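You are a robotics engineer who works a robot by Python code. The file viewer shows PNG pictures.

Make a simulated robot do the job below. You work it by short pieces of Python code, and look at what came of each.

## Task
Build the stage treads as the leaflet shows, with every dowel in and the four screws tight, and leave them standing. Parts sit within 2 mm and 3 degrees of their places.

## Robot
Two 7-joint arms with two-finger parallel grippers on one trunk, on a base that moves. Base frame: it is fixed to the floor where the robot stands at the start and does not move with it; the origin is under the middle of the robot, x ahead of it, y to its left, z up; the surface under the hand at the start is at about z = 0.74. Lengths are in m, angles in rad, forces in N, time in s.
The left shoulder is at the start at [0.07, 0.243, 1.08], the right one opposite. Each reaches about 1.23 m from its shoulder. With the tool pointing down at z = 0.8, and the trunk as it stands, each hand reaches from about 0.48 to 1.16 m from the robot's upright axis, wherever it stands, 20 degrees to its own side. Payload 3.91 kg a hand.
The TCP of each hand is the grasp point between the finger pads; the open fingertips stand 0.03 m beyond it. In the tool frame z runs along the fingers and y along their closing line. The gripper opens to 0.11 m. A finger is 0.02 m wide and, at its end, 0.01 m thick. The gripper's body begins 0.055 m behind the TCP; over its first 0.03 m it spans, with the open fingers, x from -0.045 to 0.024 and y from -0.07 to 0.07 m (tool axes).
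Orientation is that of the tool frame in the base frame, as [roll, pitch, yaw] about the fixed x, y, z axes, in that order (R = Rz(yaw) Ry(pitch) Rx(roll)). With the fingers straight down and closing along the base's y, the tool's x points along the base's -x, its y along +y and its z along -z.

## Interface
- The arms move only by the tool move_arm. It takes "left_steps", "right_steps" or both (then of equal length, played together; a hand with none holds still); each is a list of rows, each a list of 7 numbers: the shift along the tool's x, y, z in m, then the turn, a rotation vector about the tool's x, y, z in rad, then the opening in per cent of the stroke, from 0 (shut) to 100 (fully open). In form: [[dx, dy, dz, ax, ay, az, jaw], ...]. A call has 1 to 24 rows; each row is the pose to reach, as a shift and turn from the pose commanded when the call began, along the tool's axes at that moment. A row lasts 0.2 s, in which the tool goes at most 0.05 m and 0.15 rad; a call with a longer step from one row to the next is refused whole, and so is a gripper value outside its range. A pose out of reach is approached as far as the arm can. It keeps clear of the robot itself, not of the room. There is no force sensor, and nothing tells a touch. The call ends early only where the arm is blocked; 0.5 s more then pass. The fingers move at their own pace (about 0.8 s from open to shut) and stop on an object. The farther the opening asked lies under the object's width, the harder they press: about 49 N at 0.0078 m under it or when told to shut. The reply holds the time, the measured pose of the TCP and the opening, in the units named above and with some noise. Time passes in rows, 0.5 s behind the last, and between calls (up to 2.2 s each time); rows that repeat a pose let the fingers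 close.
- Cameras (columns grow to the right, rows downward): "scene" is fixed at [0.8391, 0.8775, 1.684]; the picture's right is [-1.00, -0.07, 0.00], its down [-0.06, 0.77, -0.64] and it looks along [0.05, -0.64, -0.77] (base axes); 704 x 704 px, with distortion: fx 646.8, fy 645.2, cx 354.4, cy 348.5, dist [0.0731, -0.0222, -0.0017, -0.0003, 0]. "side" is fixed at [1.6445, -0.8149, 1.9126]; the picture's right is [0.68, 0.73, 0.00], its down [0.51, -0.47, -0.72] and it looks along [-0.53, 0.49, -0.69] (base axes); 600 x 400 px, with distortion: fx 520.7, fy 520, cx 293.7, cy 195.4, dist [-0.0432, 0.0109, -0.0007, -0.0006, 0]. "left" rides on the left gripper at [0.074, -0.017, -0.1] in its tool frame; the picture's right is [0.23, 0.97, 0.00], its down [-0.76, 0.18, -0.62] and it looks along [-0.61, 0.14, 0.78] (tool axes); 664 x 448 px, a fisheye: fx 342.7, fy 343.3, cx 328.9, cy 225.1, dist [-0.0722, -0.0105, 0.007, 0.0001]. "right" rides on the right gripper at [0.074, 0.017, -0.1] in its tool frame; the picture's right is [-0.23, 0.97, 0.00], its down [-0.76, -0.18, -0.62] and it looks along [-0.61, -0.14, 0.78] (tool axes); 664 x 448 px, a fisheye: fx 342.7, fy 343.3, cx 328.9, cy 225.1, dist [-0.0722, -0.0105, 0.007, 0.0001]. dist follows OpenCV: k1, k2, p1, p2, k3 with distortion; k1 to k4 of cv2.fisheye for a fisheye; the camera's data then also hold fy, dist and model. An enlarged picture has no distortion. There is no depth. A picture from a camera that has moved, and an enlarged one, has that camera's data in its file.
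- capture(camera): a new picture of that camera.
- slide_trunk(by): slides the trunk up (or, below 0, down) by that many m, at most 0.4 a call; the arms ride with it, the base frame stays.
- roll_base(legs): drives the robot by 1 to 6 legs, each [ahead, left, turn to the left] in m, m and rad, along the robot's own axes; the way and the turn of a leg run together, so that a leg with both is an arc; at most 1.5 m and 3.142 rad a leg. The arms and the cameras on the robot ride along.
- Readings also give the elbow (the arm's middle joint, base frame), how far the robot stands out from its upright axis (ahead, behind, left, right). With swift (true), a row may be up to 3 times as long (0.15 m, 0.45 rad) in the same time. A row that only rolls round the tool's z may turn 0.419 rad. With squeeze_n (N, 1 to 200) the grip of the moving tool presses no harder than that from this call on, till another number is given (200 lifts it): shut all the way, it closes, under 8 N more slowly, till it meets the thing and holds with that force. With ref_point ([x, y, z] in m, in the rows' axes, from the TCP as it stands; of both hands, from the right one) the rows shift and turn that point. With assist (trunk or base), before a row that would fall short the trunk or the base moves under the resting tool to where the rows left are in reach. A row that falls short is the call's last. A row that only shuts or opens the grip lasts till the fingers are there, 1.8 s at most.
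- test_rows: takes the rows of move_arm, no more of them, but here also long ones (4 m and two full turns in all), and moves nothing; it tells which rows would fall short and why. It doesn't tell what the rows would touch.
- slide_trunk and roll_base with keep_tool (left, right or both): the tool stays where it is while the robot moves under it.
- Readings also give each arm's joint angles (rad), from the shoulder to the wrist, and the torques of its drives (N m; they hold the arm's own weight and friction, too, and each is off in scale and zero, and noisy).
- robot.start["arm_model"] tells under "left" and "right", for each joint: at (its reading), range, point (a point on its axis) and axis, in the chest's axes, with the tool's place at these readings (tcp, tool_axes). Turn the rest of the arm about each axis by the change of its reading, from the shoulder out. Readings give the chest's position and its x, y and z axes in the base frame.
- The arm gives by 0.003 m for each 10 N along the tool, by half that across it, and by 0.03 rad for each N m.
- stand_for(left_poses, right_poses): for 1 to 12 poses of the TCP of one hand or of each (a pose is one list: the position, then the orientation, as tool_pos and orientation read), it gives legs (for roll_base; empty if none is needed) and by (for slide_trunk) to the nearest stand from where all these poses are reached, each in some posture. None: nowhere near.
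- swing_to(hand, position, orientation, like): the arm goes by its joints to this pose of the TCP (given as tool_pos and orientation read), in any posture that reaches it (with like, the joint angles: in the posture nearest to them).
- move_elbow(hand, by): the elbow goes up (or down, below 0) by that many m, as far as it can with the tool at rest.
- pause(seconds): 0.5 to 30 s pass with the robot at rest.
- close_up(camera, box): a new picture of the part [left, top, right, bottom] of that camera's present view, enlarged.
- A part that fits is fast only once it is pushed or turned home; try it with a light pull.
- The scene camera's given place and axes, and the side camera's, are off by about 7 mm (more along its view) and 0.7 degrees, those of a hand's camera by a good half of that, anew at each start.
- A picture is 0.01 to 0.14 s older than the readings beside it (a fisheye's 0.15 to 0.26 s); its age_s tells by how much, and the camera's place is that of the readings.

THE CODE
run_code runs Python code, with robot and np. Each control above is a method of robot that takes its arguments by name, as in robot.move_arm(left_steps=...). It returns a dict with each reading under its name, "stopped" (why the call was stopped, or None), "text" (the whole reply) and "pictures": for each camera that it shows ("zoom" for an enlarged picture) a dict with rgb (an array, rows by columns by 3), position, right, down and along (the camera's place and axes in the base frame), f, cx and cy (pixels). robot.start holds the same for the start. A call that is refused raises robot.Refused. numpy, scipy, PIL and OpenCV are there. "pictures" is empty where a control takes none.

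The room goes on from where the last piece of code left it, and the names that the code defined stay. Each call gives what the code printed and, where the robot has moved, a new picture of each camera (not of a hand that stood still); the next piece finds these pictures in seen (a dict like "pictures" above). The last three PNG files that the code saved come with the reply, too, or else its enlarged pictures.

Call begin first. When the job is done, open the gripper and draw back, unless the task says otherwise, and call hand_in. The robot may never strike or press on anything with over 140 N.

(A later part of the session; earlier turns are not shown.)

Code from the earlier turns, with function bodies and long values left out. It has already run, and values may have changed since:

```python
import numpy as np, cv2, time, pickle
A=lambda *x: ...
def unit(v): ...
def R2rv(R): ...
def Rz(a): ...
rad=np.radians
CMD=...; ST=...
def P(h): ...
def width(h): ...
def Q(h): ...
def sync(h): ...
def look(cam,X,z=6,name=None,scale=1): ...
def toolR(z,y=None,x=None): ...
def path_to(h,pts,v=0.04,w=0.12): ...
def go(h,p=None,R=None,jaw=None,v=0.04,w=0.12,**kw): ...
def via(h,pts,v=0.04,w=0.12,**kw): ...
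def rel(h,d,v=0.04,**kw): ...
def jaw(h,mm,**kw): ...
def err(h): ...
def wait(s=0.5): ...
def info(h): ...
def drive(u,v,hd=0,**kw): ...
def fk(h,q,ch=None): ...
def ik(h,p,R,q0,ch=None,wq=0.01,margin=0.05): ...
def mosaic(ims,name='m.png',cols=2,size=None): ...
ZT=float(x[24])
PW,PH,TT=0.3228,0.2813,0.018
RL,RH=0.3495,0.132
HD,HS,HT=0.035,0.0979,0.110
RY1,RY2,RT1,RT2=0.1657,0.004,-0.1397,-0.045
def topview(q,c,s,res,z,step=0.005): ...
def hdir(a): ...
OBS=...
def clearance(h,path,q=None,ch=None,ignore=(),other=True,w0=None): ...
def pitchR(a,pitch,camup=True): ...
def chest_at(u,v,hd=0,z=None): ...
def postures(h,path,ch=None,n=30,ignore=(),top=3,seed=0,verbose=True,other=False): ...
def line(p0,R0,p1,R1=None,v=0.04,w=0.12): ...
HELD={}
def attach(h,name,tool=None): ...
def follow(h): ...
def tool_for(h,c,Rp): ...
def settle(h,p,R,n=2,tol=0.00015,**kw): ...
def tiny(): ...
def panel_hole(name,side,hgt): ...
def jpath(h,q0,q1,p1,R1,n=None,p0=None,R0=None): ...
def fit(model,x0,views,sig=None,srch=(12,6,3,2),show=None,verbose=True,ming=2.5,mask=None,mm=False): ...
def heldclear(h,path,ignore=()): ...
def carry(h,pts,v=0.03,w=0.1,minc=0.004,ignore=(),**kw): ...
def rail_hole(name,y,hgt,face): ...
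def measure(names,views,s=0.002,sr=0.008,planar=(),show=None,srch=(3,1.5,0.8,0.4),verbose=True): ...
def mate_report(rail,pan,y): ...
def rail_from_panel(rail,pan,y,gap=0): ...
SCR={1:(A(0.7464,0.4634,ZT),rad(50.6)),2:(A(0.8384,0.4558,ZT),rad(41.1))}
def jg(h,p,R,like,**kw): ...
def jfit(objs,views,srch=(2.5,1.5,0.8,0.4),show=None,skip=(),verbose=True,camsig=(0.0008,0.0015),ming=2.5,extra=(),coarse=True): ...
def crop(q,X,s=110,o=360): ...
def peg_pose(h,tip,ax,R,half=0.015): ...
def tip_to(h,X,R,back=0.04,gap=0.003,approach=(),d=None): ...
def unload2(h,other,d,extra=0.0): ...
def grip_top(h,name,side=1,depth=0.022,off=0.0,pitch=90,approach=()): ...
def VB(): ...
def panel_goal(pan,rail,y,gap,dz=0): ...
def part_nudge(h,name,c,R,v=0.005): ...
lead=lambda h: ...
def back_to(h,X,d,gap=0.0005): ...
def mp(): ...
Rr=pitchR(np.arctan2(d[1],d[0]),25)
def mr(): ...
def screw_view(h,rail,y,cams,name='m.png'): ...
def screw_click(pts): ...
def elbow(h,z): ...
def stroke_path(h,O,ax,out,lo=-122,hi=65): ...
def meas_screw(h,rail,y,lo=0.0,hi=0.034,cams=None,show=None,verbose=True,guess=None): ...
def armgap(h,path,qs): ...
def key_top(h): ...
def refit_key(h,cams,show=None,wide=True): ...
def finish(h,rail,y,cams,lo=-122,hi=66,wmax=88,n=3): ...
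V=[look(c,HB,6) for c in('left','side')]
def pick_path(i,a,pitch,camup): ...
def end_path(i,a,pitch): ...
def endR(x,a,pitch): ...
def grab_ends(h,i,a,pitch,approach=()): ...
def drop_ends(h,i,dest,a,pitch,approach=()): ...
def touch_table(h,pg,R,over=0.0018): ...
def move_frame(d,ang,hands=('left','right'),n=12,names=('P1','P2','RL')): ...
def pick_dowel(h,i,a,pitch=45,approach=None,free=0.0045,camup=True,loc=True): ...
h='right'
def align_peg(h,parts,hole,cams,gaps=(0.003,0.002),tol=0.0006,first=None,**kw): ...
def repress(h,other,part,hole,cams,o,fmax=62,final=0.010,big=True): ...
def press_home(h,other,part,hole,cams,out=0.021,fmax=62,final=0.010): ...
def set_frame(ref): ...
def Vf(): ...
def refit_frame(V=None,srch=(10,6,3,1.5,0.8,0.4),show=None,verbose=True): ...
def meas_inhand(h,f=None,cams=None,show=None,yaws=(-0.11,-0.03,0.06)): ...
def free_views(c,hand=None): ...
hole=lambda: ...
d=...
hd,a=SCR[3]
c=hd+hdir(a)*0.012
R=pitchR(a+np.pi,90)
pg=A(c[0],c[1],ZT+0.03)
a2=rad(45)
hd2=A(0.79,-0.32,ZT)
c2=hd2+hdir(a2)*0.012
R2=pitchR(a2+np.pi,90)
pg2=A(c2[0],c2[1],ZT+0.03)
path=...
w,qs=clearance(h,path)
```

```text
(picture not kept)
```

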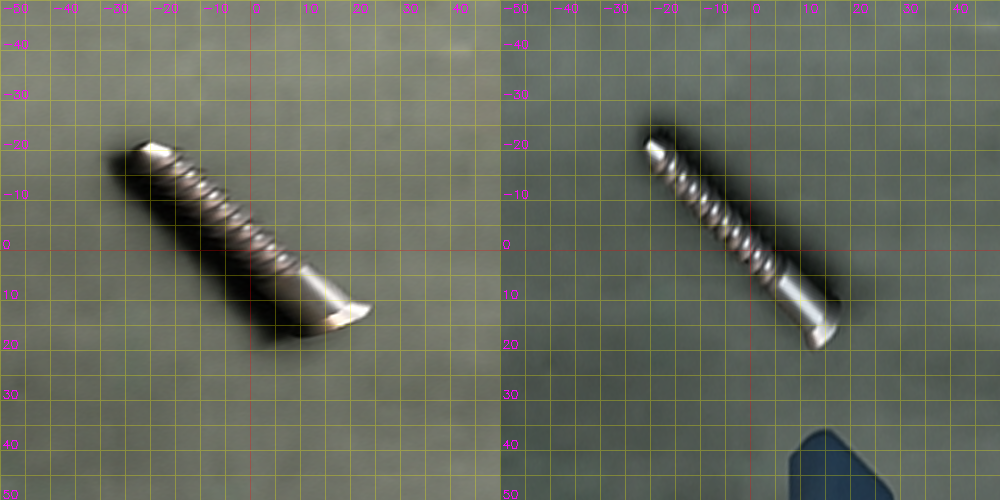

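```python
tiny(); SCR[3]=(A(0.7895,-0.3195,ZT),rad(44.5))
c,Rr,dim=OBS['RR']; V=[look('scene',c,4),look('side',c,3.5)]; measure(['RR'],V,planar=['RR']); c,Rr,dim=OBS['RR']; print(c,Rr.round(3))
Rv=pitchR(np.arctan2(Rr[1,1],Rr[0,1]),90); pe=c+Rr[:,1]*(RL/2+0.010+0.008); pe[2]=ZT+0.036
via(h,[([0.93,-0.18,0.9],pitchR(np.pi/2+0.9,90),70),(pe+A(0,0,0.05),Rv)]); sync(h); settle(h,pe+A(0,0,0.05),Rv,1); go(h,CMD[h][0]-A(0,0,0.05),v=0.015,touch=['RR']); settle(h,pe,Rv,1); info(h)
d=-0.467-0.103-(c-Rr[:,1]*RL/2)[1]-0.008; print(d); go(h,CMD[h][0]+A(0,d,0),pitchR(np.pi/2,90),v=0.012,ignore=['RR']); rel(h,[0,0.006,0],safe=False); rel(h,[0,0,0.08],safe=False)
OBS['RR']=(A(c[0],c[1]+d+0.008,c[2]),Rz(np.pi/2-np.arctan2(Rr[1,1],Rr[0,1]))@Rr,dim); c=OBS['RR'][0]
V=[look('scene',c,4),look('side',c,3.5)]; measure(['RR'],V,s=0.005,sr=0.02,planar=['RR'],srch=(10,6,3,1.5,0.8,0.4),show='f.png'); print(OBS['RR'])
```

```text
inl [(178, 187), (280, 280)] | d [-0.0, 0.0, 0.0, 0.0, 0.0, 0.0] | sd [0.06, 0.06, 0.01]
[ 1.0107 -0.2496  0.7484] [[ 0.     0.041  0.999]
 [ 0.     0.999 -0.041]
 [-1.     0.     0.   ]]
right p [ 1.0193 -0.0581  0.7753] z [-0.003 -0.004 -1.   ] x [ 0.039  0.999 -0.004] w 77.3 err [ 2.5 -2.2 -1.7] [-1. -3.  4.] q [ 1.5   0.34 -1.98  1.35 -1.55  1.14 -0.52] elb [ 0.74 -0.43  1.18]
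-0.15376108579616876
inl [(226, 235), (280, 280)] | d [3.9, -0.4, 0.0, 0.0, 0.0, 1.2] | sd [0.06, 0.06, 0.01]
(array([ 1.0146, -0.3958,  0.7484]), array([[ 0.    , -0.0012,  1.    ],
       [ 0.    ,  1.    ,  0.0012],
       [-1.    ,  0.    ,  0.    ]]), (0.018, 0.3495, 0.132))
at 2043 s; pictures: scene, right, side, t.png, f.png
```

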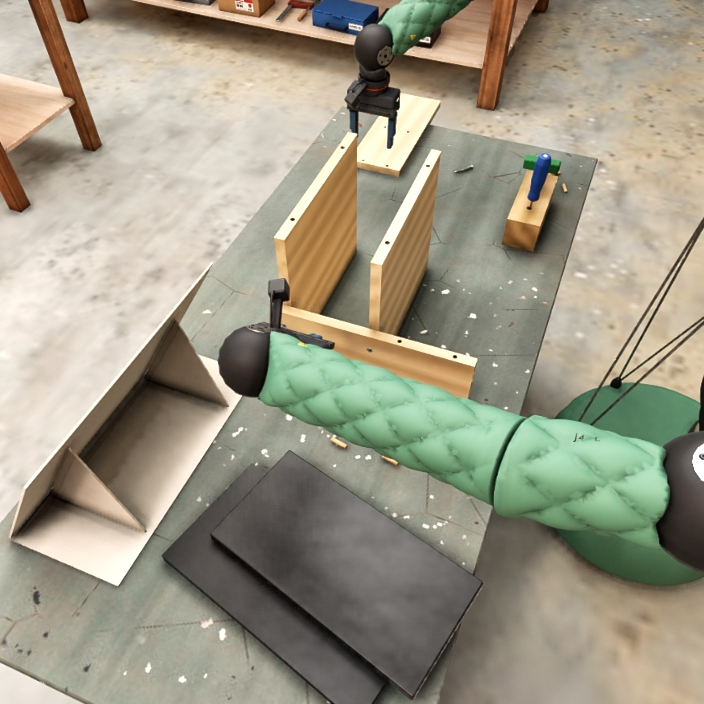

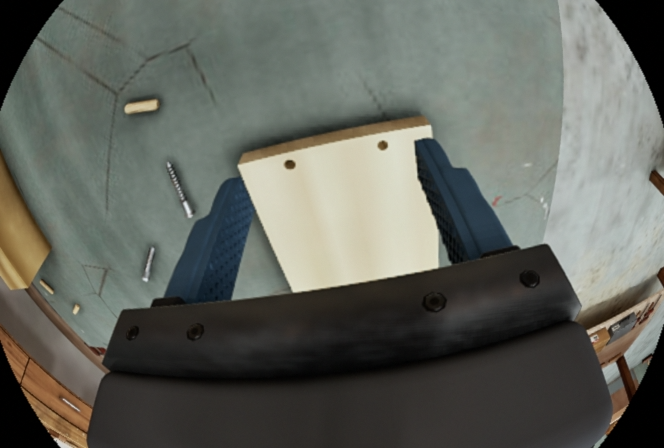

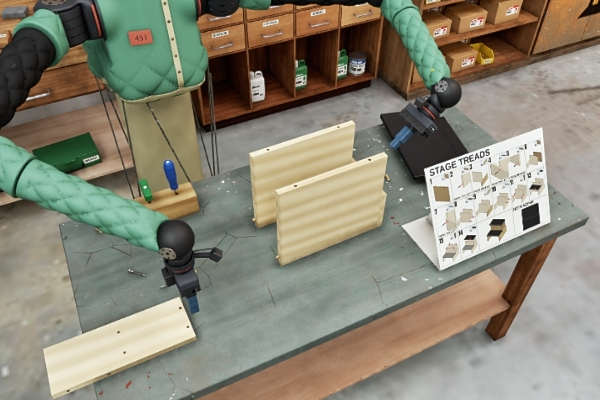

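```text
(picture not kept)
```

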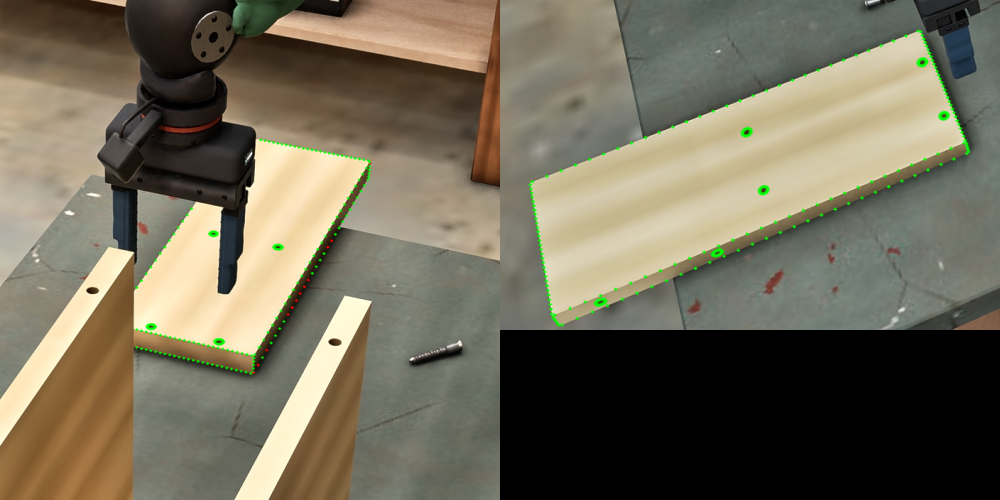

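```python
tiny()
c,Rr,dim=OBS['RR']; Rg=toolR(Rr[:,1],x=Rr[:,2]); pg=c-Rr[:,1]*(RL/2-0.045)
HELD[h]=('RR',Rg.T@(c-pg),Rg.T@Rr); sv=OBS['RR']; rail_from_panel('RR','P2',RY2,0.012); cf,Rf,_=OBS['RR']; OBS['RR']=sv; pf,Rtf=tool_for(h,cf,Rf); HELD.pop(h); print(pg,pf,Rtf.round(2))
Ru=toolR(Rr[:,1],x=[0,0,1])
path=line(pg-Rr[:,1]*0.1,Rg,pg)+line(pg,Rg,pg+A(0,0,0.1))+line(pg+A(0,0,0.1),Rg,pg+A(0,0,0.15),Ru)
for b in((0.156,-0.035),(0.12,-0.15),(0.12,-0.3)):
    print(b); postures(h,path,chest_at(*b),top=2,n=12,ignore=['RR'])
path2=line(pf+A(0,-0.03,0.25),Rtf,pf)+line(pf,Rtf,pf-A(0.09,0,0))
for b in((-0.03,0.25,0),(-0.05,0.1,0),(-0.05,0.45,0),(0.0,-0.1,0),(0.0,0.55,0)):
    print(b); postures(h,path2,chest_at(*b),top=2,n=12,ignore=['RR'])
```

```text
[ 1.0148 -0.5255  0.7484] [0.6599 0.0448 0.8054] [[ 0.    0.01  1.  ]
 [ 0.   -1.    0.01]
 [ 1.    0.    0.  ]]
(0.156, -0.035)
 none
(0.12, -0.15)
 1.44 [ 1.02  0.58 -1.51  0.41 -0.05  1.75 -0.52] -> [ 1.    0.83 -1.19  1.05 -0.26  1.4  -1.81] marg 0.32 j6 j6 1.40 clr 0.196 self 0.27 jump 0.11
 1.40 [ 0.91  0.55 -0.96  0.41 -0.52  1.78 -0.42] -> [ 0.76  0.69 -0.62  1.05 -0.68  1.5  -1.6 ] marg 0.28 j6 j6 1.47 clr 0.192 self 0.25 jump 0.11
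(0.12, -0.3)
 1.63 [ 0.99  0.63 -1.46  0.8  -0.09  1.4  -0.5 ] -> [ 0.94  0.73 -1.12  1.21 -0.36  1.17 -1.74] marg 0.63 j6 j6 1.16 clr 0.197 self 0.26 jump 0.10
 1.63 [ 0.81  0.57 -0.95  0.8  -0.51  1.45 -0.33] -> [ 0.73  0.59 -0.65  1.21 -0.76  1.3  -1.53] marg 0.58 j6 j6 1.24 clr 0.197 self 0.23 jump 0.10
(-0.03, 0.25, 0)
 1.10 [ 1.25  1.06 -1.74  2.33 -0.48 -1.32 -1.36] -> [ 0.95  0.94 -1.9   2.2  -0.88 -1.5  -1.19] marg 0.16 j4 j6 1.33 clr 0.034 self 0.22 jump 0.07
 1.10 [ 1.19  1.07 -1.67  2.33  2.66  1.31  1.76] -> [ 0.89  0.95 -1.84  2.2   2.25  1.47  1.93] marg 0.16 j4 j6 1.32 clr 0.034 self 0.22 jump 0.07
(-0.05, 0.1, 0)
 1.20 [ 0.95  0.73 -1.38  2.24 -0.49 -1.43 -1.66] -> [ 0.69  0.67 -1.57  2.11 -0.88 -1.47 -1.47] marg 0.26 j4 j6 1.36 clr 0.034 self 0.21 jump 0.06
 1.19 [ 0.49  0.55 -0.87  2.24 -0.57 -1.21 -2.05] -> [ 0.19  0.54 -1.    2.11 -1.03 -1.1  -1.75] marg 0.26 j4 j6 1.02 clr 0.034 self 0.14 jump 0.06
(-0.05, 0.45, 0)
 1.21 [ 1.38  1.4  -1.85  2.21 -0.61 -0.92 -1.12] -> [ 1.07  1.26 -2.    2.12 -0.99 -1.22 -0.89] marg 0.28 j4 j6 0.91 clr 0.034 self 0.28 jump 0.07
 1.21 [ 1.36  1.4  -1.83  2.21  2.54  0.92  2.01] -> [ 1.05  1.27 -1.98  2.12  2.14  1.21  2.25] marg 0.28 j4 j6 0.91 clr 0.034 self 0.28 jump 0.07
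(0.0, -0.1, 0)
 1.32 [ 0.55  0.19 -1.08  2.11 -0.79 -1.41 -2.12] -> [ 0.32  0.24 -1.27  1.95 -1.13 -1.35 -1.81] marg 0.38 j4 j6 1.26 clr 0.034 self 0.09 jump 0.06
 1.25 [ 0.93  0.31 -1.43  2.11  2.54  1.67  1.34] -> [ 0.7   0.28 -1.65  1.95  2.25  1.69  1.55] marg 0.31 j5 j6 1.56 clr 0.034 self 0.17 jump 0.06
(0.0, 0.55, 0)
 1.23 [ 0.1   1.63 -0.63  2.2  -0.79 -0.79 -0.9 ] -> [-0.13  1.42 -0.76  2.1  -1.21 -0.97 -0.79] marg 0.29 j4 j6 0.79 clr 0.034 self 0.26 jump 0.06
 1.23 [ 0.78  1.6  -1.28  2.2  -0.78 -0.76 -0.94] -> [ 0.54  1.46 -1.48  2.1  -1.18 -1.07 -0.74] marg 0.29 j4 j6 0.76 clr 0.034 self 0.28 jump 0.07
at 2043 s; pictures: t.png
```

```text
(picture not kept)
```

```python
tiny()
via('left',[([0.78,0.58,1.2],pitchR(-np.pi/2,40))]); via(h,[([0.98,-0.25,1.0],pitchR(np.pi/2,60),55)]); drive(0.12,-0.3)
via(h,[([1.0,-0.60,0.95],pitchR(np.pi/2,10)),([1.01,-0.66,0.85],Ru),(pg-Rr[:,1]*0.11,Rg)]); sync(h); settle(h,pg-Rr[:,1]*0.11,Rg,1); info(h)
V=[look('scene',c,4),look('side',c,3.5),look(h,c-Rr[:,1]*0.15,1.5)]; measure(['RR'],V,s=0.001,sr=0.003,planar=['RR'],show='f.png'); print(jfit.tool[h][0]-P(h))
```

```text
base [ 0.1172 -0.2957 -0.0148]
right p [ 1.0148 -0.6349  0.7489] z [-0.002  1.    -0.   ] x [1.    0.002 0.002] w 60.0 err [-0.1  0.6  0.5] [-0. -2.  1.] q [ 1.01  0.63 -1.48  0.74 -0.08  1.48 -0.5 ] elb [ 0.57 -0.84  1.  ]
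inl [(98, 100), (280, 280), (177, 186)] | d [-0.1, 0.0, 0.0, 0.0, 0.0, -0.1] [-1.0, 0.8, -0.2, -0.0, -0.6, 0.0] | sd [0.07, 0.06, 0.01] [0.23, 0.45, 0.11]
[-0.001   0.0008 -0.0002]
at 2057 s; pictures: scene, right, left, side, t.png, f.png
```

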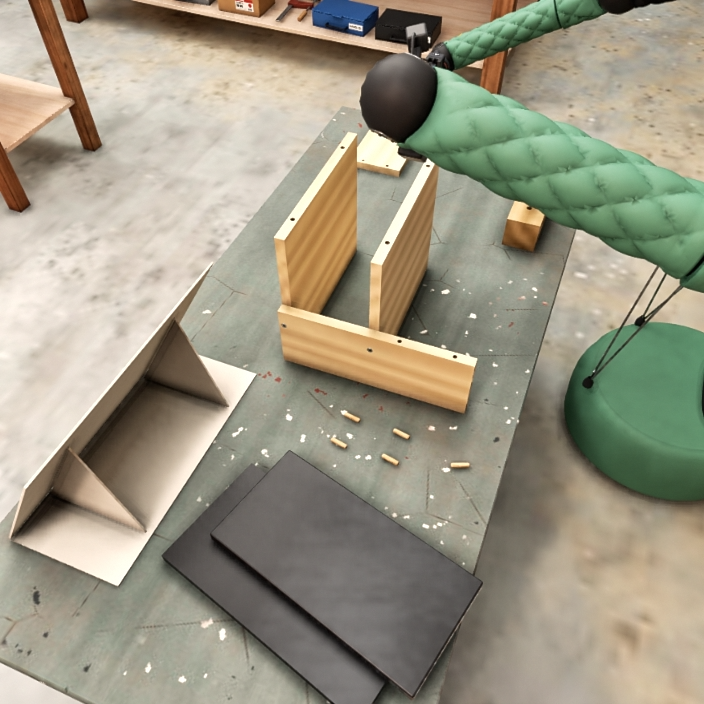

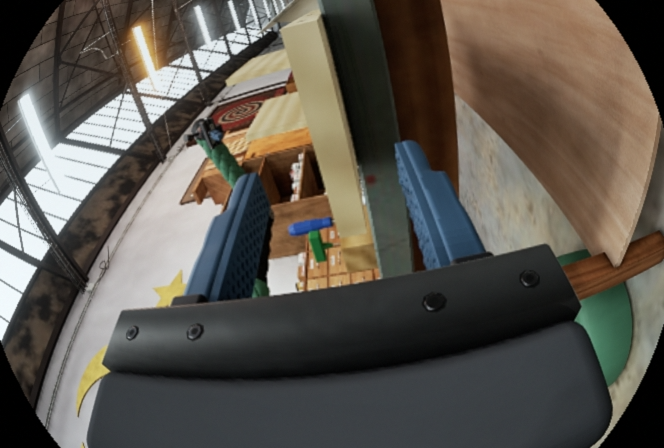

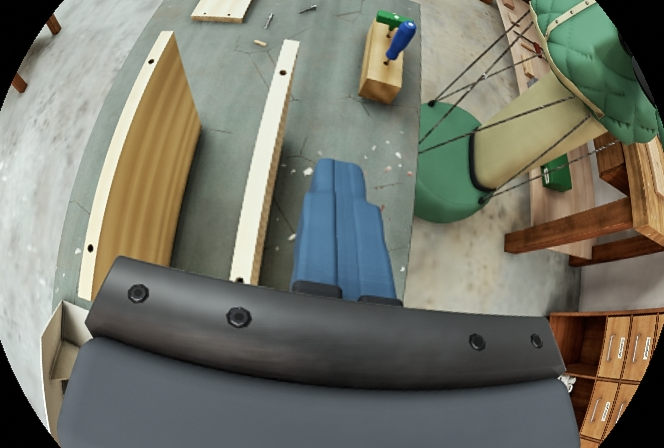

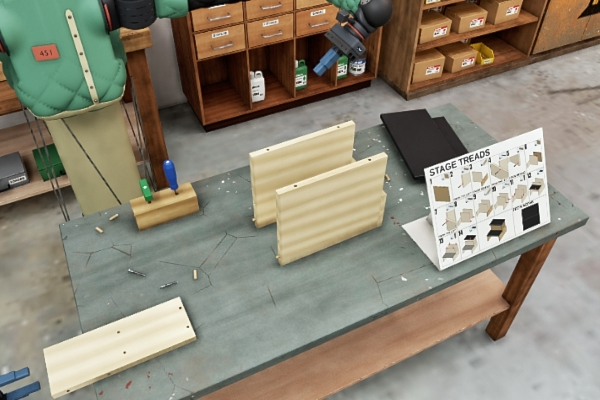

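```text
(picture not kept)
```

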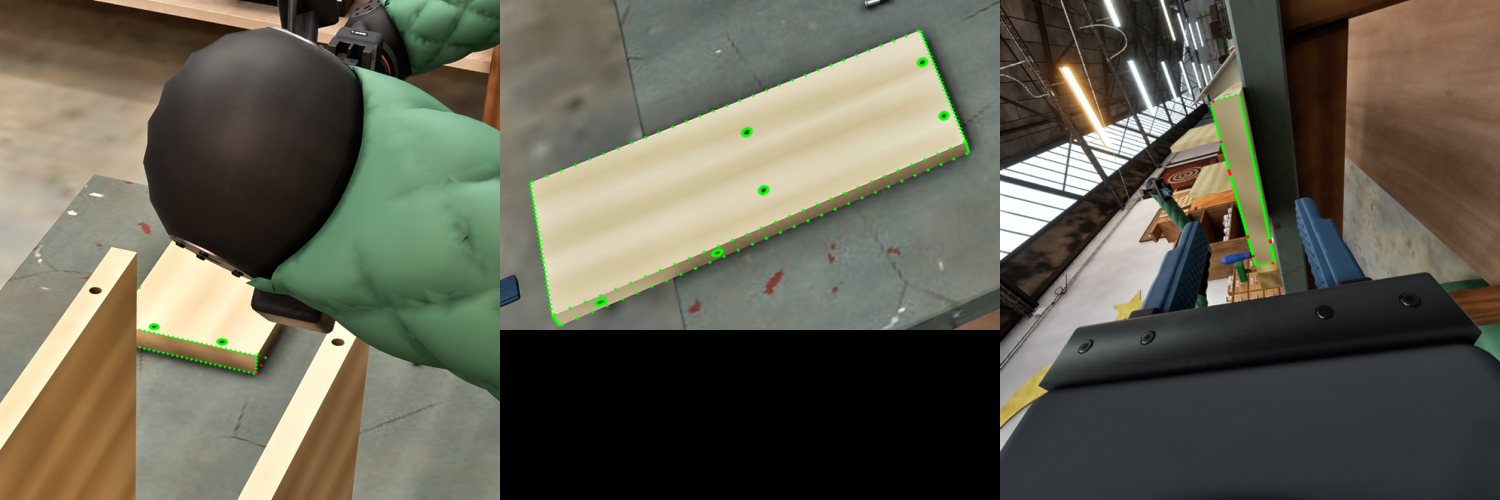

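```python
tiny()
go(h,CMD[h][0]+Rr[:,1]*0.11+A(0.001,-0.001,0.0005),v=0.02,touch=['RR']); jaw(h,0,safe=False,squeeze_n=200); sync(h); attach(h,'RR'); info(h)
rel(h,[0,0,0.03],v=0.008,safe=False); rel(h,[0,0,0.09],v=0.02,safe=False); follow(h); info(h)
carry(h,[(P(h)+A(-0.04,0.04,0.06),Ru)],v=0.02,w=0.08); wait(0.5); follow(h); c=OBS['RR'][0]
V=[look('side',c,3),look(h,c,1.3),look('scene',c,3.5)]; measure(['RR'],V,s=0.003,sr=0.02,srch=(8,5,3,1.5,0.8,0.4),show='f.png'); attach(h,'RR',jfit.tool[h]); print(HELD[h][1],R2rv(HELD[h][2]@(Rg.T@Rr).T)); info(h)
```

```text
right p [ 1.017  -0.5212  0.7501] z [-0.002  1.    -0.002] x [1.    0.002 0.   ] w 18.0 err [0. 0. 0.] [0. 0. 0.] q [ 1.02  0.59 -1.49  0.89 -0.08  1.29 -0.5 ] elb [ 0.58 -0.82  0.99]
right p [ 1.0171 -0.5255  0.8702] z [-0.001  1.     0.001] x [1.    0.001 0.004] w 18.1 err [ 0.1 -4.2  0.1] [ 3. -4. -1.] q [ 1.12  0.72 -1.49  1.13 -0.07  1.17 -0.38] elb [ 0.57 -0.87  1.05]
inl [(225, 225), (122, 122), (46, 46)] | d [-2.2, 0.2, 0.6, -1.4, 1.2, -0.5] [-0.2, -0.4, -0.7, -0.2, -0.5, -0.1] | sd [0.21, 0.08, 0.23] [0.18, 0.24, 0.15]
[-0.0008 -0.0006  0.126 ] [0.0018 0.     0.0017]
right p [ 0.9749 -0.4894  0.9301] z [-0.001  1.    -0.001] x [-0.007  0.001  1.   ] w 18.1 err [-2.2 -4.  -0.1] [-1. -7. -0.] q [ 0.96  0.77 -1.16  1.37 -0.34  1.05 -1.72] elb [ 0.52 -0.9   1.01]
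at 2067 s; pictures: scene, right, side, t.png, f.png
```

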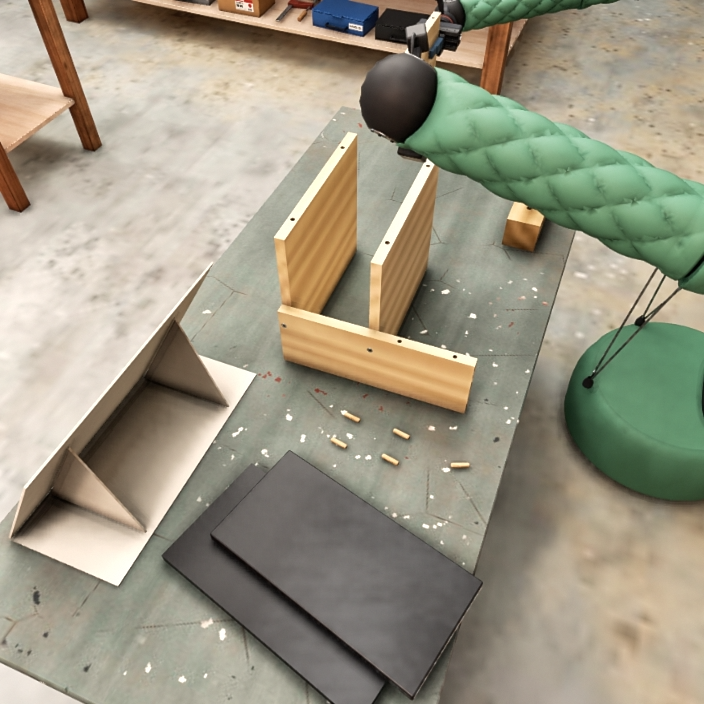

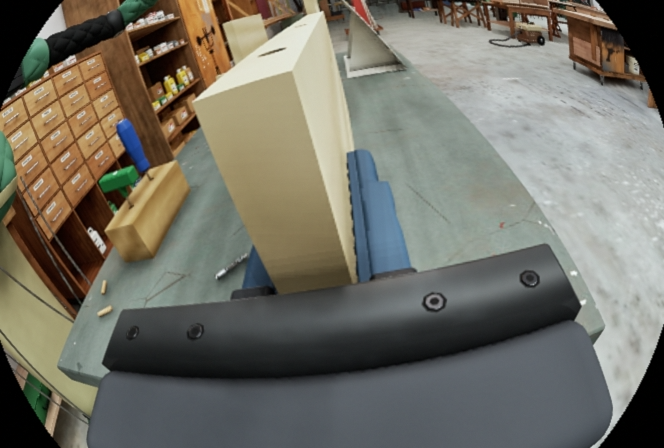

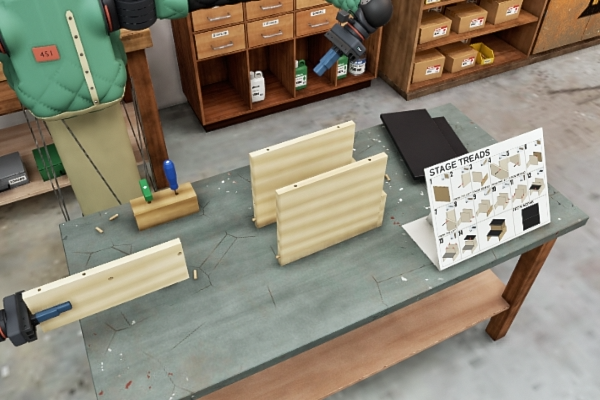

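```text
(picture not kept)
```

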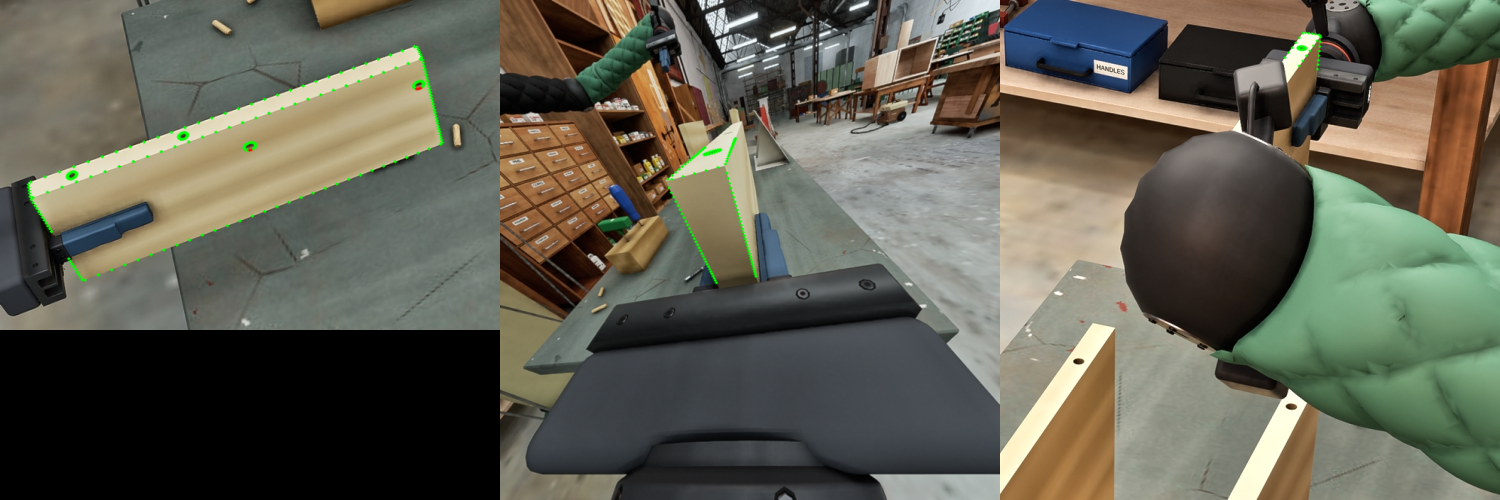

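```python
tiny()
carry(h,[([0.96,-0.46,1.08],Ru)]); info(h)
Rt=toolR([1,0,0],x=[0,0,1]); pt=A(0.83,-0.53,1.10)
off=P(h)-fk(h,Q(h))[0]; q1,e=ik(h,pt-off,Rt,A(1.1,1.0,-1.45,2.25,-0.15,-1.25,-1.55),margin=0.04); path=jpath(h,Q(h),q1,pt,Rt); print(q1.round(2),e,len(path))
print({k:v for k,v in heldclear(h,path).items() if v[0]<0.15},'tilt max',max(abs(s[1][2,2]) for s in path),min(s[1][2,0] for s in path))
jg(h,pt,Rt,q1,ignore=['RR']); follow(h); info(h)
```

```text
right p [ 0.9555 -0.4624  1.0785] z [-0.004  1.    -0.002] x [-0.008  0.002  1.   ] w 18.1 err [-4.5 -2.4 -1.5] [-2. -8.  3.] q [ 1.1   0.84 -1.16  1.57 -0.34  0.93 -1.53] elb [ 0.53 -0.93  1.07]
[ 1.15  1.06 -1.41  2.36 -0.29 -1.27 -1.56] 9.785831484823132e-05 12
{} tilt max 0.023725750794686078 0.9996879279650981
right p [ 0.8271 -0.5349  1.1005] z [ 1.     0.003 -0.016] x [ 0.016 -0.017  1.   ] w 18.1 err [-2.9 -4.9  0.5] [17. 16.  3.] q [ 1.15  1.07 -1.41  2.36 -0.28 -1.26 -1.55] elb [ 0.44 -1.    1.12]
at 2072 s; pictures: scene, right, side, t.png
```

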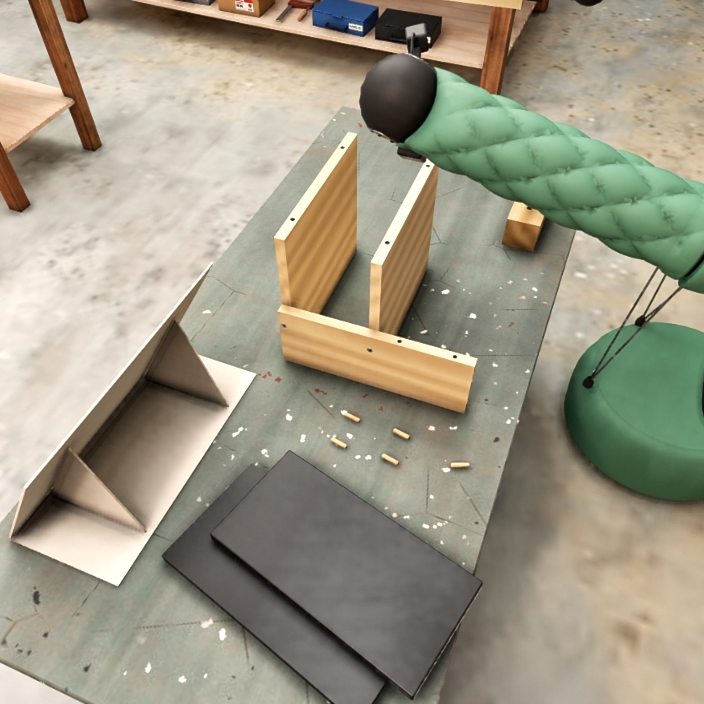

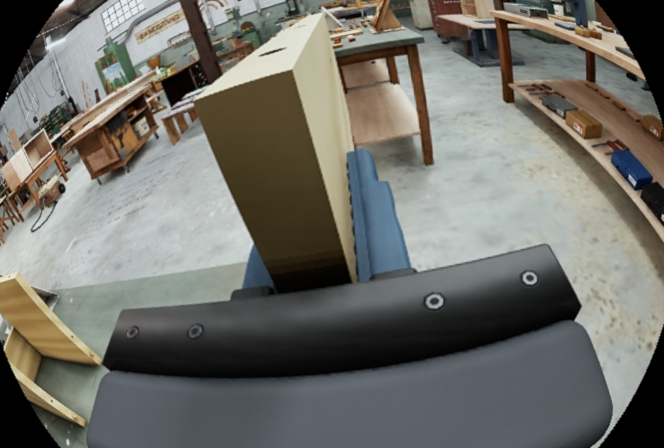

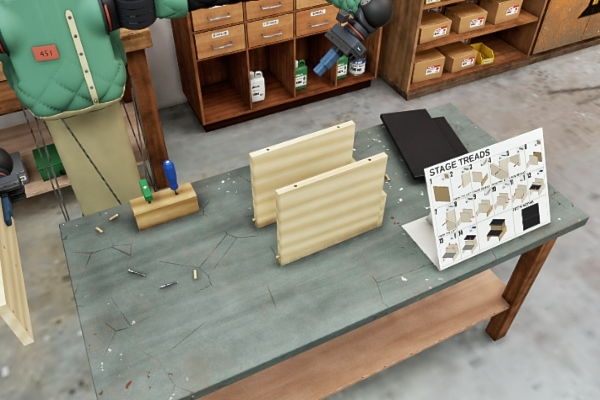

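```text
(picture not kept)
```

```python
tiny()
drive(0.03,0.05); drive(-0.04,0.2); follow(h); info(h); info('left')
O,oax=rail_hole('RL',0.085,HD+0.003,1); Rl=pitchR(np.arctan2(oax[1],oax[0]),25)
tip_to('left',O,Rl,gap=0.003,approach=[([0.78,0.6,1.0],pitchR(-np.pi/2,35))]); info('left'); refit_frame()
def rail_goal(gap,dz=0):
    sv=OBS['RR']; rail_from_panel('RR','P2',RY2,gap); c,R,_=OBS['RR']; OBS['RR']=sv; return c+A(0,0,dz),R
p1,R1=tool_for(h,*rail_goal(0.035,0.2)); p2,R2=tool_for(h,*rail_goal(0.025,0.012))
carry(h,[(p1,R1),(p2,R2)],v=0.025); wait(0.5); follow(h); info(h)
def VR():
    c=OBS['RR'][0]; return [look('side',c+A(0.08,0,0),4.5),look('side',c+A(-0.09,0,0),4.5),look('scene',c,3.2),look(h,c+A(0,0.02,0),1.5)]
V=VR(); measure(['RR','P1','P2'],V,s=0.002,sr=0.008,planar=['P1','P2'],srch=(6,3,1.5,0.8,0.4),show='f.png'); attach(h,'RR'); mate_report('RR','P1',RY1); mate_report('RR','P2',RY2)
```

```text
base [0.0292 0.0423 0.0022]
base [-0.0405  0.2039  0.0022]
right p [ 0.673  -0.0203  1.1005] z [1.    0.019 0.001] x [-0.001 -0.003  1.   ] w 18.1 err [0. 0. 0.] [0. 0. 0.] q [ 1.15  1.07 -1.42  2.36 -0.31 -1.26 -1.55] elb [ 0.3  -0.5   1.12]
left p [0.5782 0.8251 1.2027] z [ 0.009 -0.768 -0.64 ] x [ 0.013 -0.64   0.768] w 0.1 err [0. 0. 0.] [0. 0. 0.] q [ 1.35  1.55 -1.17  1.67 -0.7   1.59 -1.35] elb [0.08 0.98 1.24]
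left p [0.8711 0.4433 0.7827] z [ 0.001 -0.905 -0.425] x [ 0.004 -0.425  0.905] w 0.1 err [-0.2  3.1  0.7] [-4.  1. -5.] q [ 1.    0.7  -1.26  1.11 -0.72  1.11 -1.65] elb [0.41 0.76 1.01]
frame moved [0.  0.1] 0.5 u_mid,v_L [0.7897 0.4081] yaw 11.4 [(532, 610), (532, 578)]
right p [0.6658 0.0323 0.8173] z [ 1.     0.009 -0.003] x [0.003 0.004 1.   ] w 18.1 err [ 1.8  0.9 -1. ] [-2.  3. -1.] q [ 0.84  0.85 -1.6   2.05 -0.79 -1.31 -1.3 ] elb [ 0.32 -0.42  0.98]
inl [(323, 344), (293, 304), (417, 468), (321, 340)] | d [-1.7, 0.3, -0.7, -2.4, 6.1, -3.6] [-0.4, 0.3, 0.0, 0.0, 0.0, 0.6] [0.0, 0.2, 0.0, 0.0, 0.0, 0.9] [-1.7, 1.0, 0.2, -0.8, -0.6, -2.2] | sd [0.08, 0.05, 0.07] [0.24, 0.07, 0.01] [0.06, 0.07, 0.01] [0.17, 0.1, 0.11]
RR P1 rail-panel dowel [  0.47 -25.09   8.37] screw [  1.05 -24.83   8.37] yaw -5.2 z [11.5  8.3 11.6  8.4] [0. 0. 0. 0.]
RR P2 rail-panel dowel [  0.01 -24.29   9.87] screw [  0.59 -24.02   9.87] yaw -5.4 z [11.5  8.3 11.6  8.4] [0. 0. 0. 0.]
at 2088 s; pictures: scene, right, left, side, t.png, f.png
```

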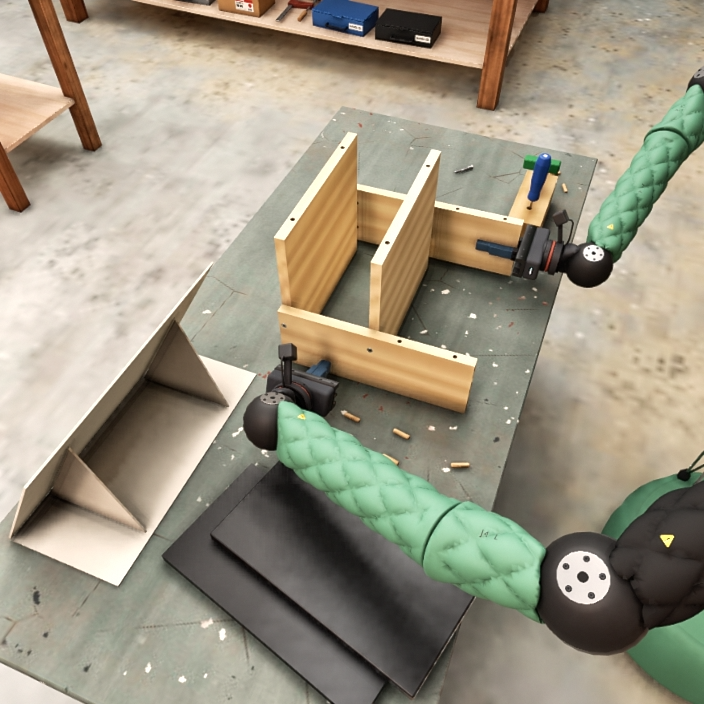

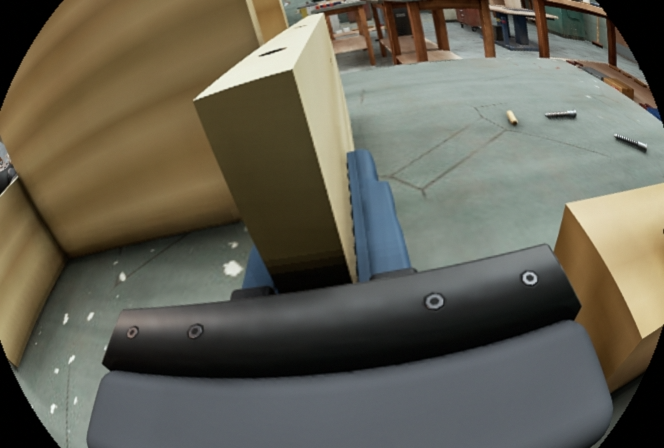

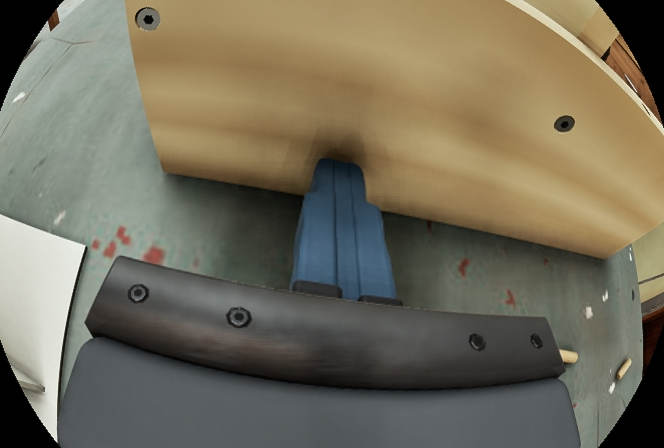

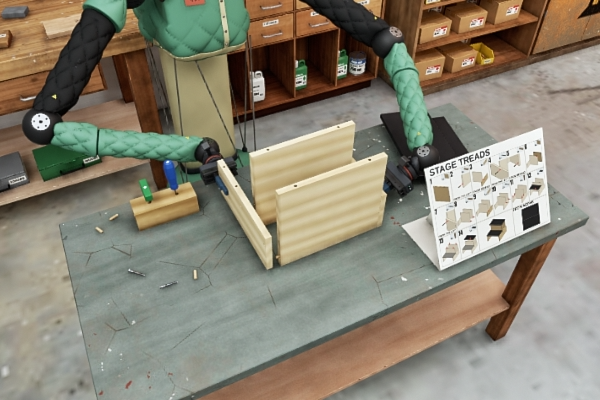

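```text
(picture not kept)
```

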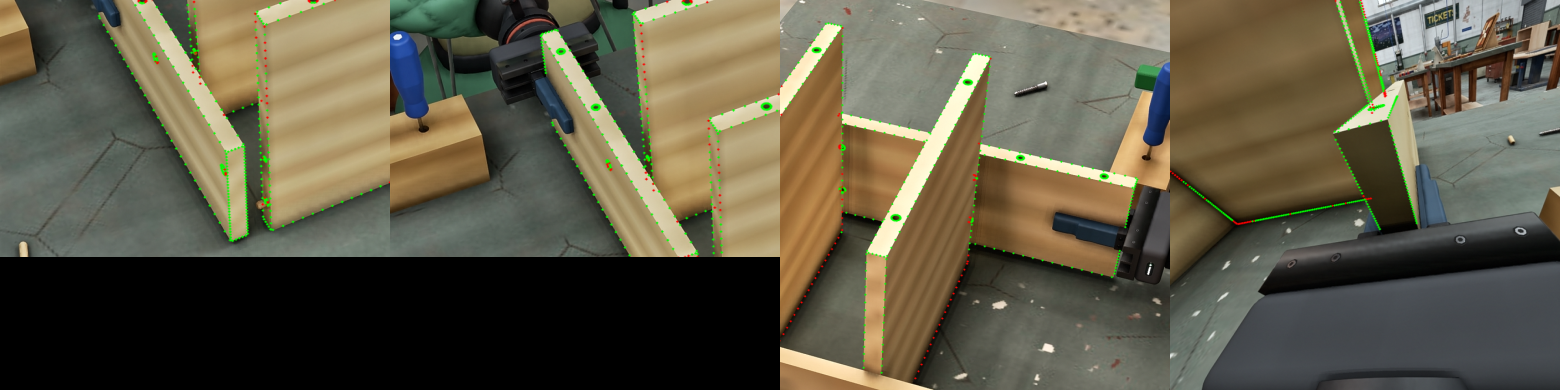

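```python
tiny()
def mrr(show=None):
    follow(h); V=VR(); measure(['RR','P1','P2'],V,s=0.001,sr=0.003,srch=(3,1.5,0.8,0.4),show=show,verbose=False); attach(h,'RR'); mate_report('RR','P1',RY1); mate_report('RR','P2',RY2)
def rail_goal(gap,dz=0):
    H1,a1=panel_hole('P1',-1,HD); H2,a2=panel_hole('P2',-1,HD); y=unit((H1-H2)*A(1,1,0)); R=np.stack([np.cross(y,[0,0,1]),y,A(0,0,1)],1); m=(H1+H2)/2; m[2]=ZT+HD
    return m+R[:,0]*(gap+TT/2)-y*(RY1+RY2)/2+A(0,0,RH/2-HD+dz),R
O,oax=rail_hole('RL',0.085,HD+0.003,1); back_to('left',O,oax,0.0003)
for gap,dz in((0.016,0.003),(0.0125,0.0003)):
    part_nudge(h,'RR',*rail_goal(gap,dz)); mrr()
```

```text
RR P1 rail-panel dowel [ -0.89 -16.05   2.47] screw [ -0.81 -16.29   2.47] yaw 4.8 z [1.7 2.6 1.7 2.5] [ 0.1  0.   0.1 -0. ]
RR P2 rail-panel dowel [ -1.08 -16.63   2.19] screw [ -1.07 -16.88   2.19] yaw 3.7 z [1.7 2.6 1.7 2.5] [-0.  -0.  -0.1 -0.1]
RR P1 rail-panel dowel [ -0.01 -13.23   1.09] screw [  0.2  -13.25   1.09] yaw 0.6 z [0.9 1.1 0.9 1.2] [ 0.1  0.  -0.1 -0.2]
RR P2 rail-panel dowel [ -0.2  -13.35   0.89] screw [ -0.03 -13.32   0.89] yaw -0.7 z [0.9 1.1 0.9 1.2] [0.2 0.1 0.2 0.2]
at 2092 s; pictures: scene, right, side, t.png
```

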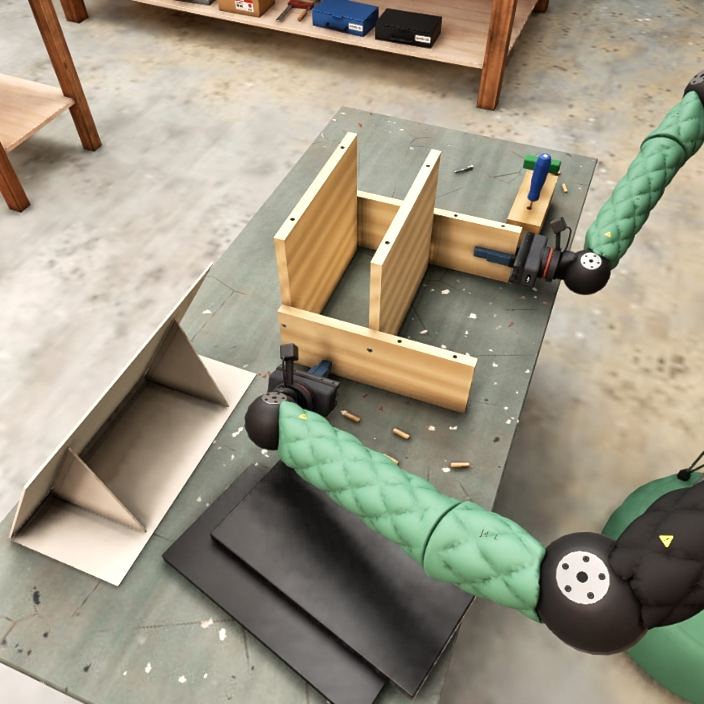

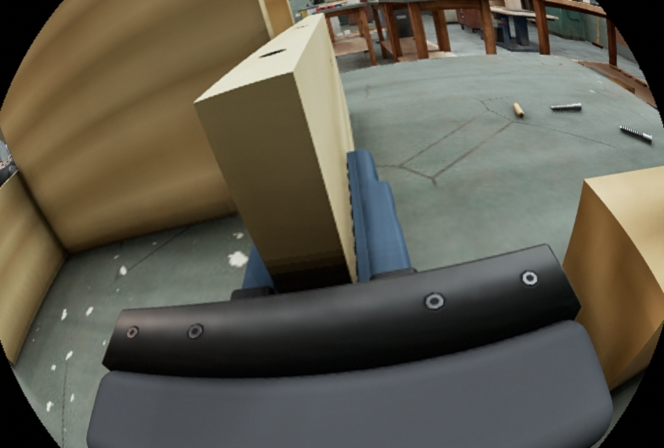

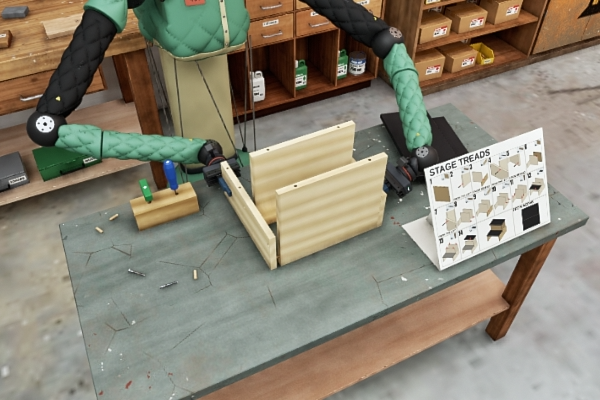

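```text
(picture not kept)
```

```python
tiny()
for gap in(0.0105,0.008,0.0065,0.006):
    part_nudge(h,'RR',*rail_goal(gap,0.0001),v=0.002); mrr(); print(err(h))
H,_=panel_hole('P1',-1,HD); mosaic([crop(look('side',H,6),H,120,480)],'m.png',1)
```

```text
RR P1 rail-panel dowel [  1.07 -11.71   0.62] screw [  1.21 -11.67   0.62] yaw -1.5 z [0.  0.6 0.1 0.7] [ 0.  -0.  -0.1 -0.2]
RR P2 rail-panel dowel [  0.89 -11.62   0.36] screw [  0.98 -11.52   0.36] yaw -3.0 z [0.  0.6 0.1 0.7] [ 0.  -0.   0.2  0.1]
(array([ 0.6511, -1.873 , -0.7764]), array([-0.0455,  0.6082, -2.6476]))
RR P1 rail-panel dowel [-0.08 -7.65 -0.02] screw [ 0.12 -7.55 -0.02] yaw -0.5 z [-0.2 -0.  -0.2  0. ] [ 0.  -0.  -0.1 -0.1]
RR P2 rail-panel dowel [-0.14 -7.52 -0.24] screw [ 0.04 -7.37 -0.24] yaw -1.4 z [-0.2 -0.  -0.2  0. ] [0.1 0.1 0.2 0.1]
(array([ 1.1038, -1.3287, -0.4361]), array([-1.2634, -5.1359, -0.1926]))
RR P1 rail-panel dowel [-0.05 -7.57 -0.03] screw [ 0.14 -7.5  -0.03] yaw -2.2 z [-0.4 -0.  -0.3  0. ] [ 0.  -0.  -0.1 -0.2]
RR P2 rail-panel dowel [-0.16 -7.31 -0.28] screw [ 0.01 -7.17 -0.28] yaw -3.3 z [-0.4 -0.  -0.3  0. ] [0.1 0.1 0.3 0.3]
(array([ 0.2956, -0.885 , -0.5311]), array([ -3.4454, -11.8675,  -4.0569]))
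RR P1 rail-panel dowel [ 0.04 -7.62 -0.07] screw [ 0.28 -7.48 -0.07] yaw -5.8 z [-0.1 -0.1 -0.1 -0. ] [ 0.1 -0.  -0.1 -0.1]
RR P2 rail-panel dowel [ 0.02 -6.77 -0.09] screw [ 0.2  -6.59 -0.09] yaw -6.6 z [-0.1 -0.1 -0.1 -0. ] [ 0.  -0.   0.1  0.1]
(array([ 0.9566, -1.349 , -1.7207]), array([ -5.9075, -14.7402,  -8.7092]))
at 2095 s; pictures: scene, right, side, t.png, m.png
```

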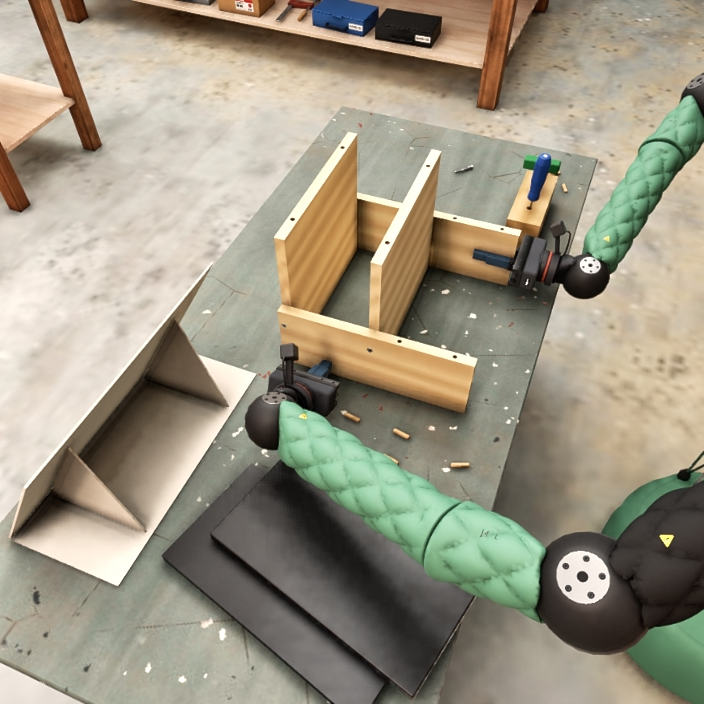

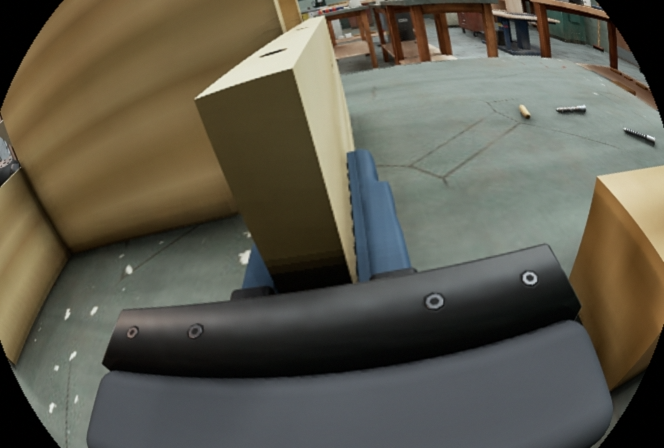

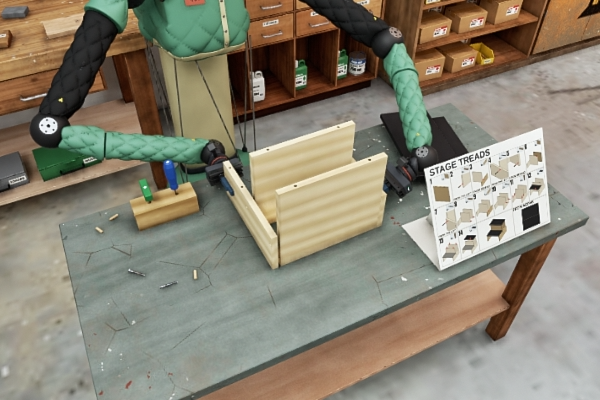

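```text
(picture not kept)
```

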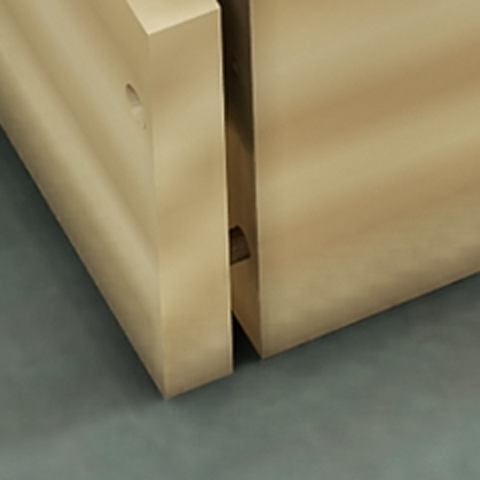

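```python
tiny()
sync(h); jaw(h,22,safe=False); jaw(h,45,safe=False); HELD.pop(h)
rel(h,[-0.03,0,0.03],v=0.015,touch=['RR']); rel(h,[0.0,0,0.13],v=0.02,touch=['RR']); info(h)
rel('left',[-0.03,0.05,0.12],touch=['RL']); via('left',[([0.74,0.62,1.1],None)])
via(h,[([0.67,-0.02,1.08],None,0)]); drive(0.13,0.0)
Rr25=pitchR(np.pi/2,25); jg(h,[0.86,-0.15,1.03],Rr25,A(1.3,0.9,-1.5,1.8,-0.7,0.7,-1.4)); info(h)
def VR2():
    c=OBS['RR'][0]; return [look('side',c+A(0.08,0,0),4.5),look('side',c+A(-0.09,0,0),4.5),look('scene',c,3.2)]
def mr2(show=None):
    measure(['RR','P1','P2'],VR2(),s=0.0015,sr=0.004,srch=(4,2.5,1.5,0.8,0.4),show=show,verbose=False); mate_report('RR','P1',RY1); mate_report('RR','P2',RY2); print(fit.inl)
mr2()
```

```text
right p [0.635  0.051  0.9706] z [1.    0.013 0.003] x [-0.003 -0.002  1.   ] w 44.8 err [-0.6  0.4  3.9] [ 4. 15.  8.] q [ 0.95  0.9  -1.52  2.31 -0.6  -1.4  -1.5 ] elb [ 0.33 -0.44  1.02]
base [0.1341 0.0028 0.0042]
right p [ 0.862  -0.1494  1.0297] z [ 0.002  0.908 -0.419] x [-0.002  0.419  0.908] w 0.0 err [ 2.   0.6 -0.3] [ 4. -2. -1.] q [ 1.5   1.03 -1.71  1.91 -0.57  0.69 -1.32] elb [ 0.51 -0.69  1.21]
RR P1 rail-panel dowel [ 0.18 -7.69 -0.21] screw [ 0.36 -7.76 -0.21] yaw -7.7 z [-0.1 -0.2 -0.1 -0.2] [0.1 0.  0.1 0. ]
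RR P2 rail-panel dowel [-0.12 -6.57 -0.17] screw [ 0.1  -6.63 -0.17] yaw -6.8 z [-0.1 -0.2 -0.1 -0.2] [0.1 0.  0.1 0. ]
[(304, 317), (285, 290), (375, 390)]
at 2110 s; pictures: scene, right, left, side, t.png
```

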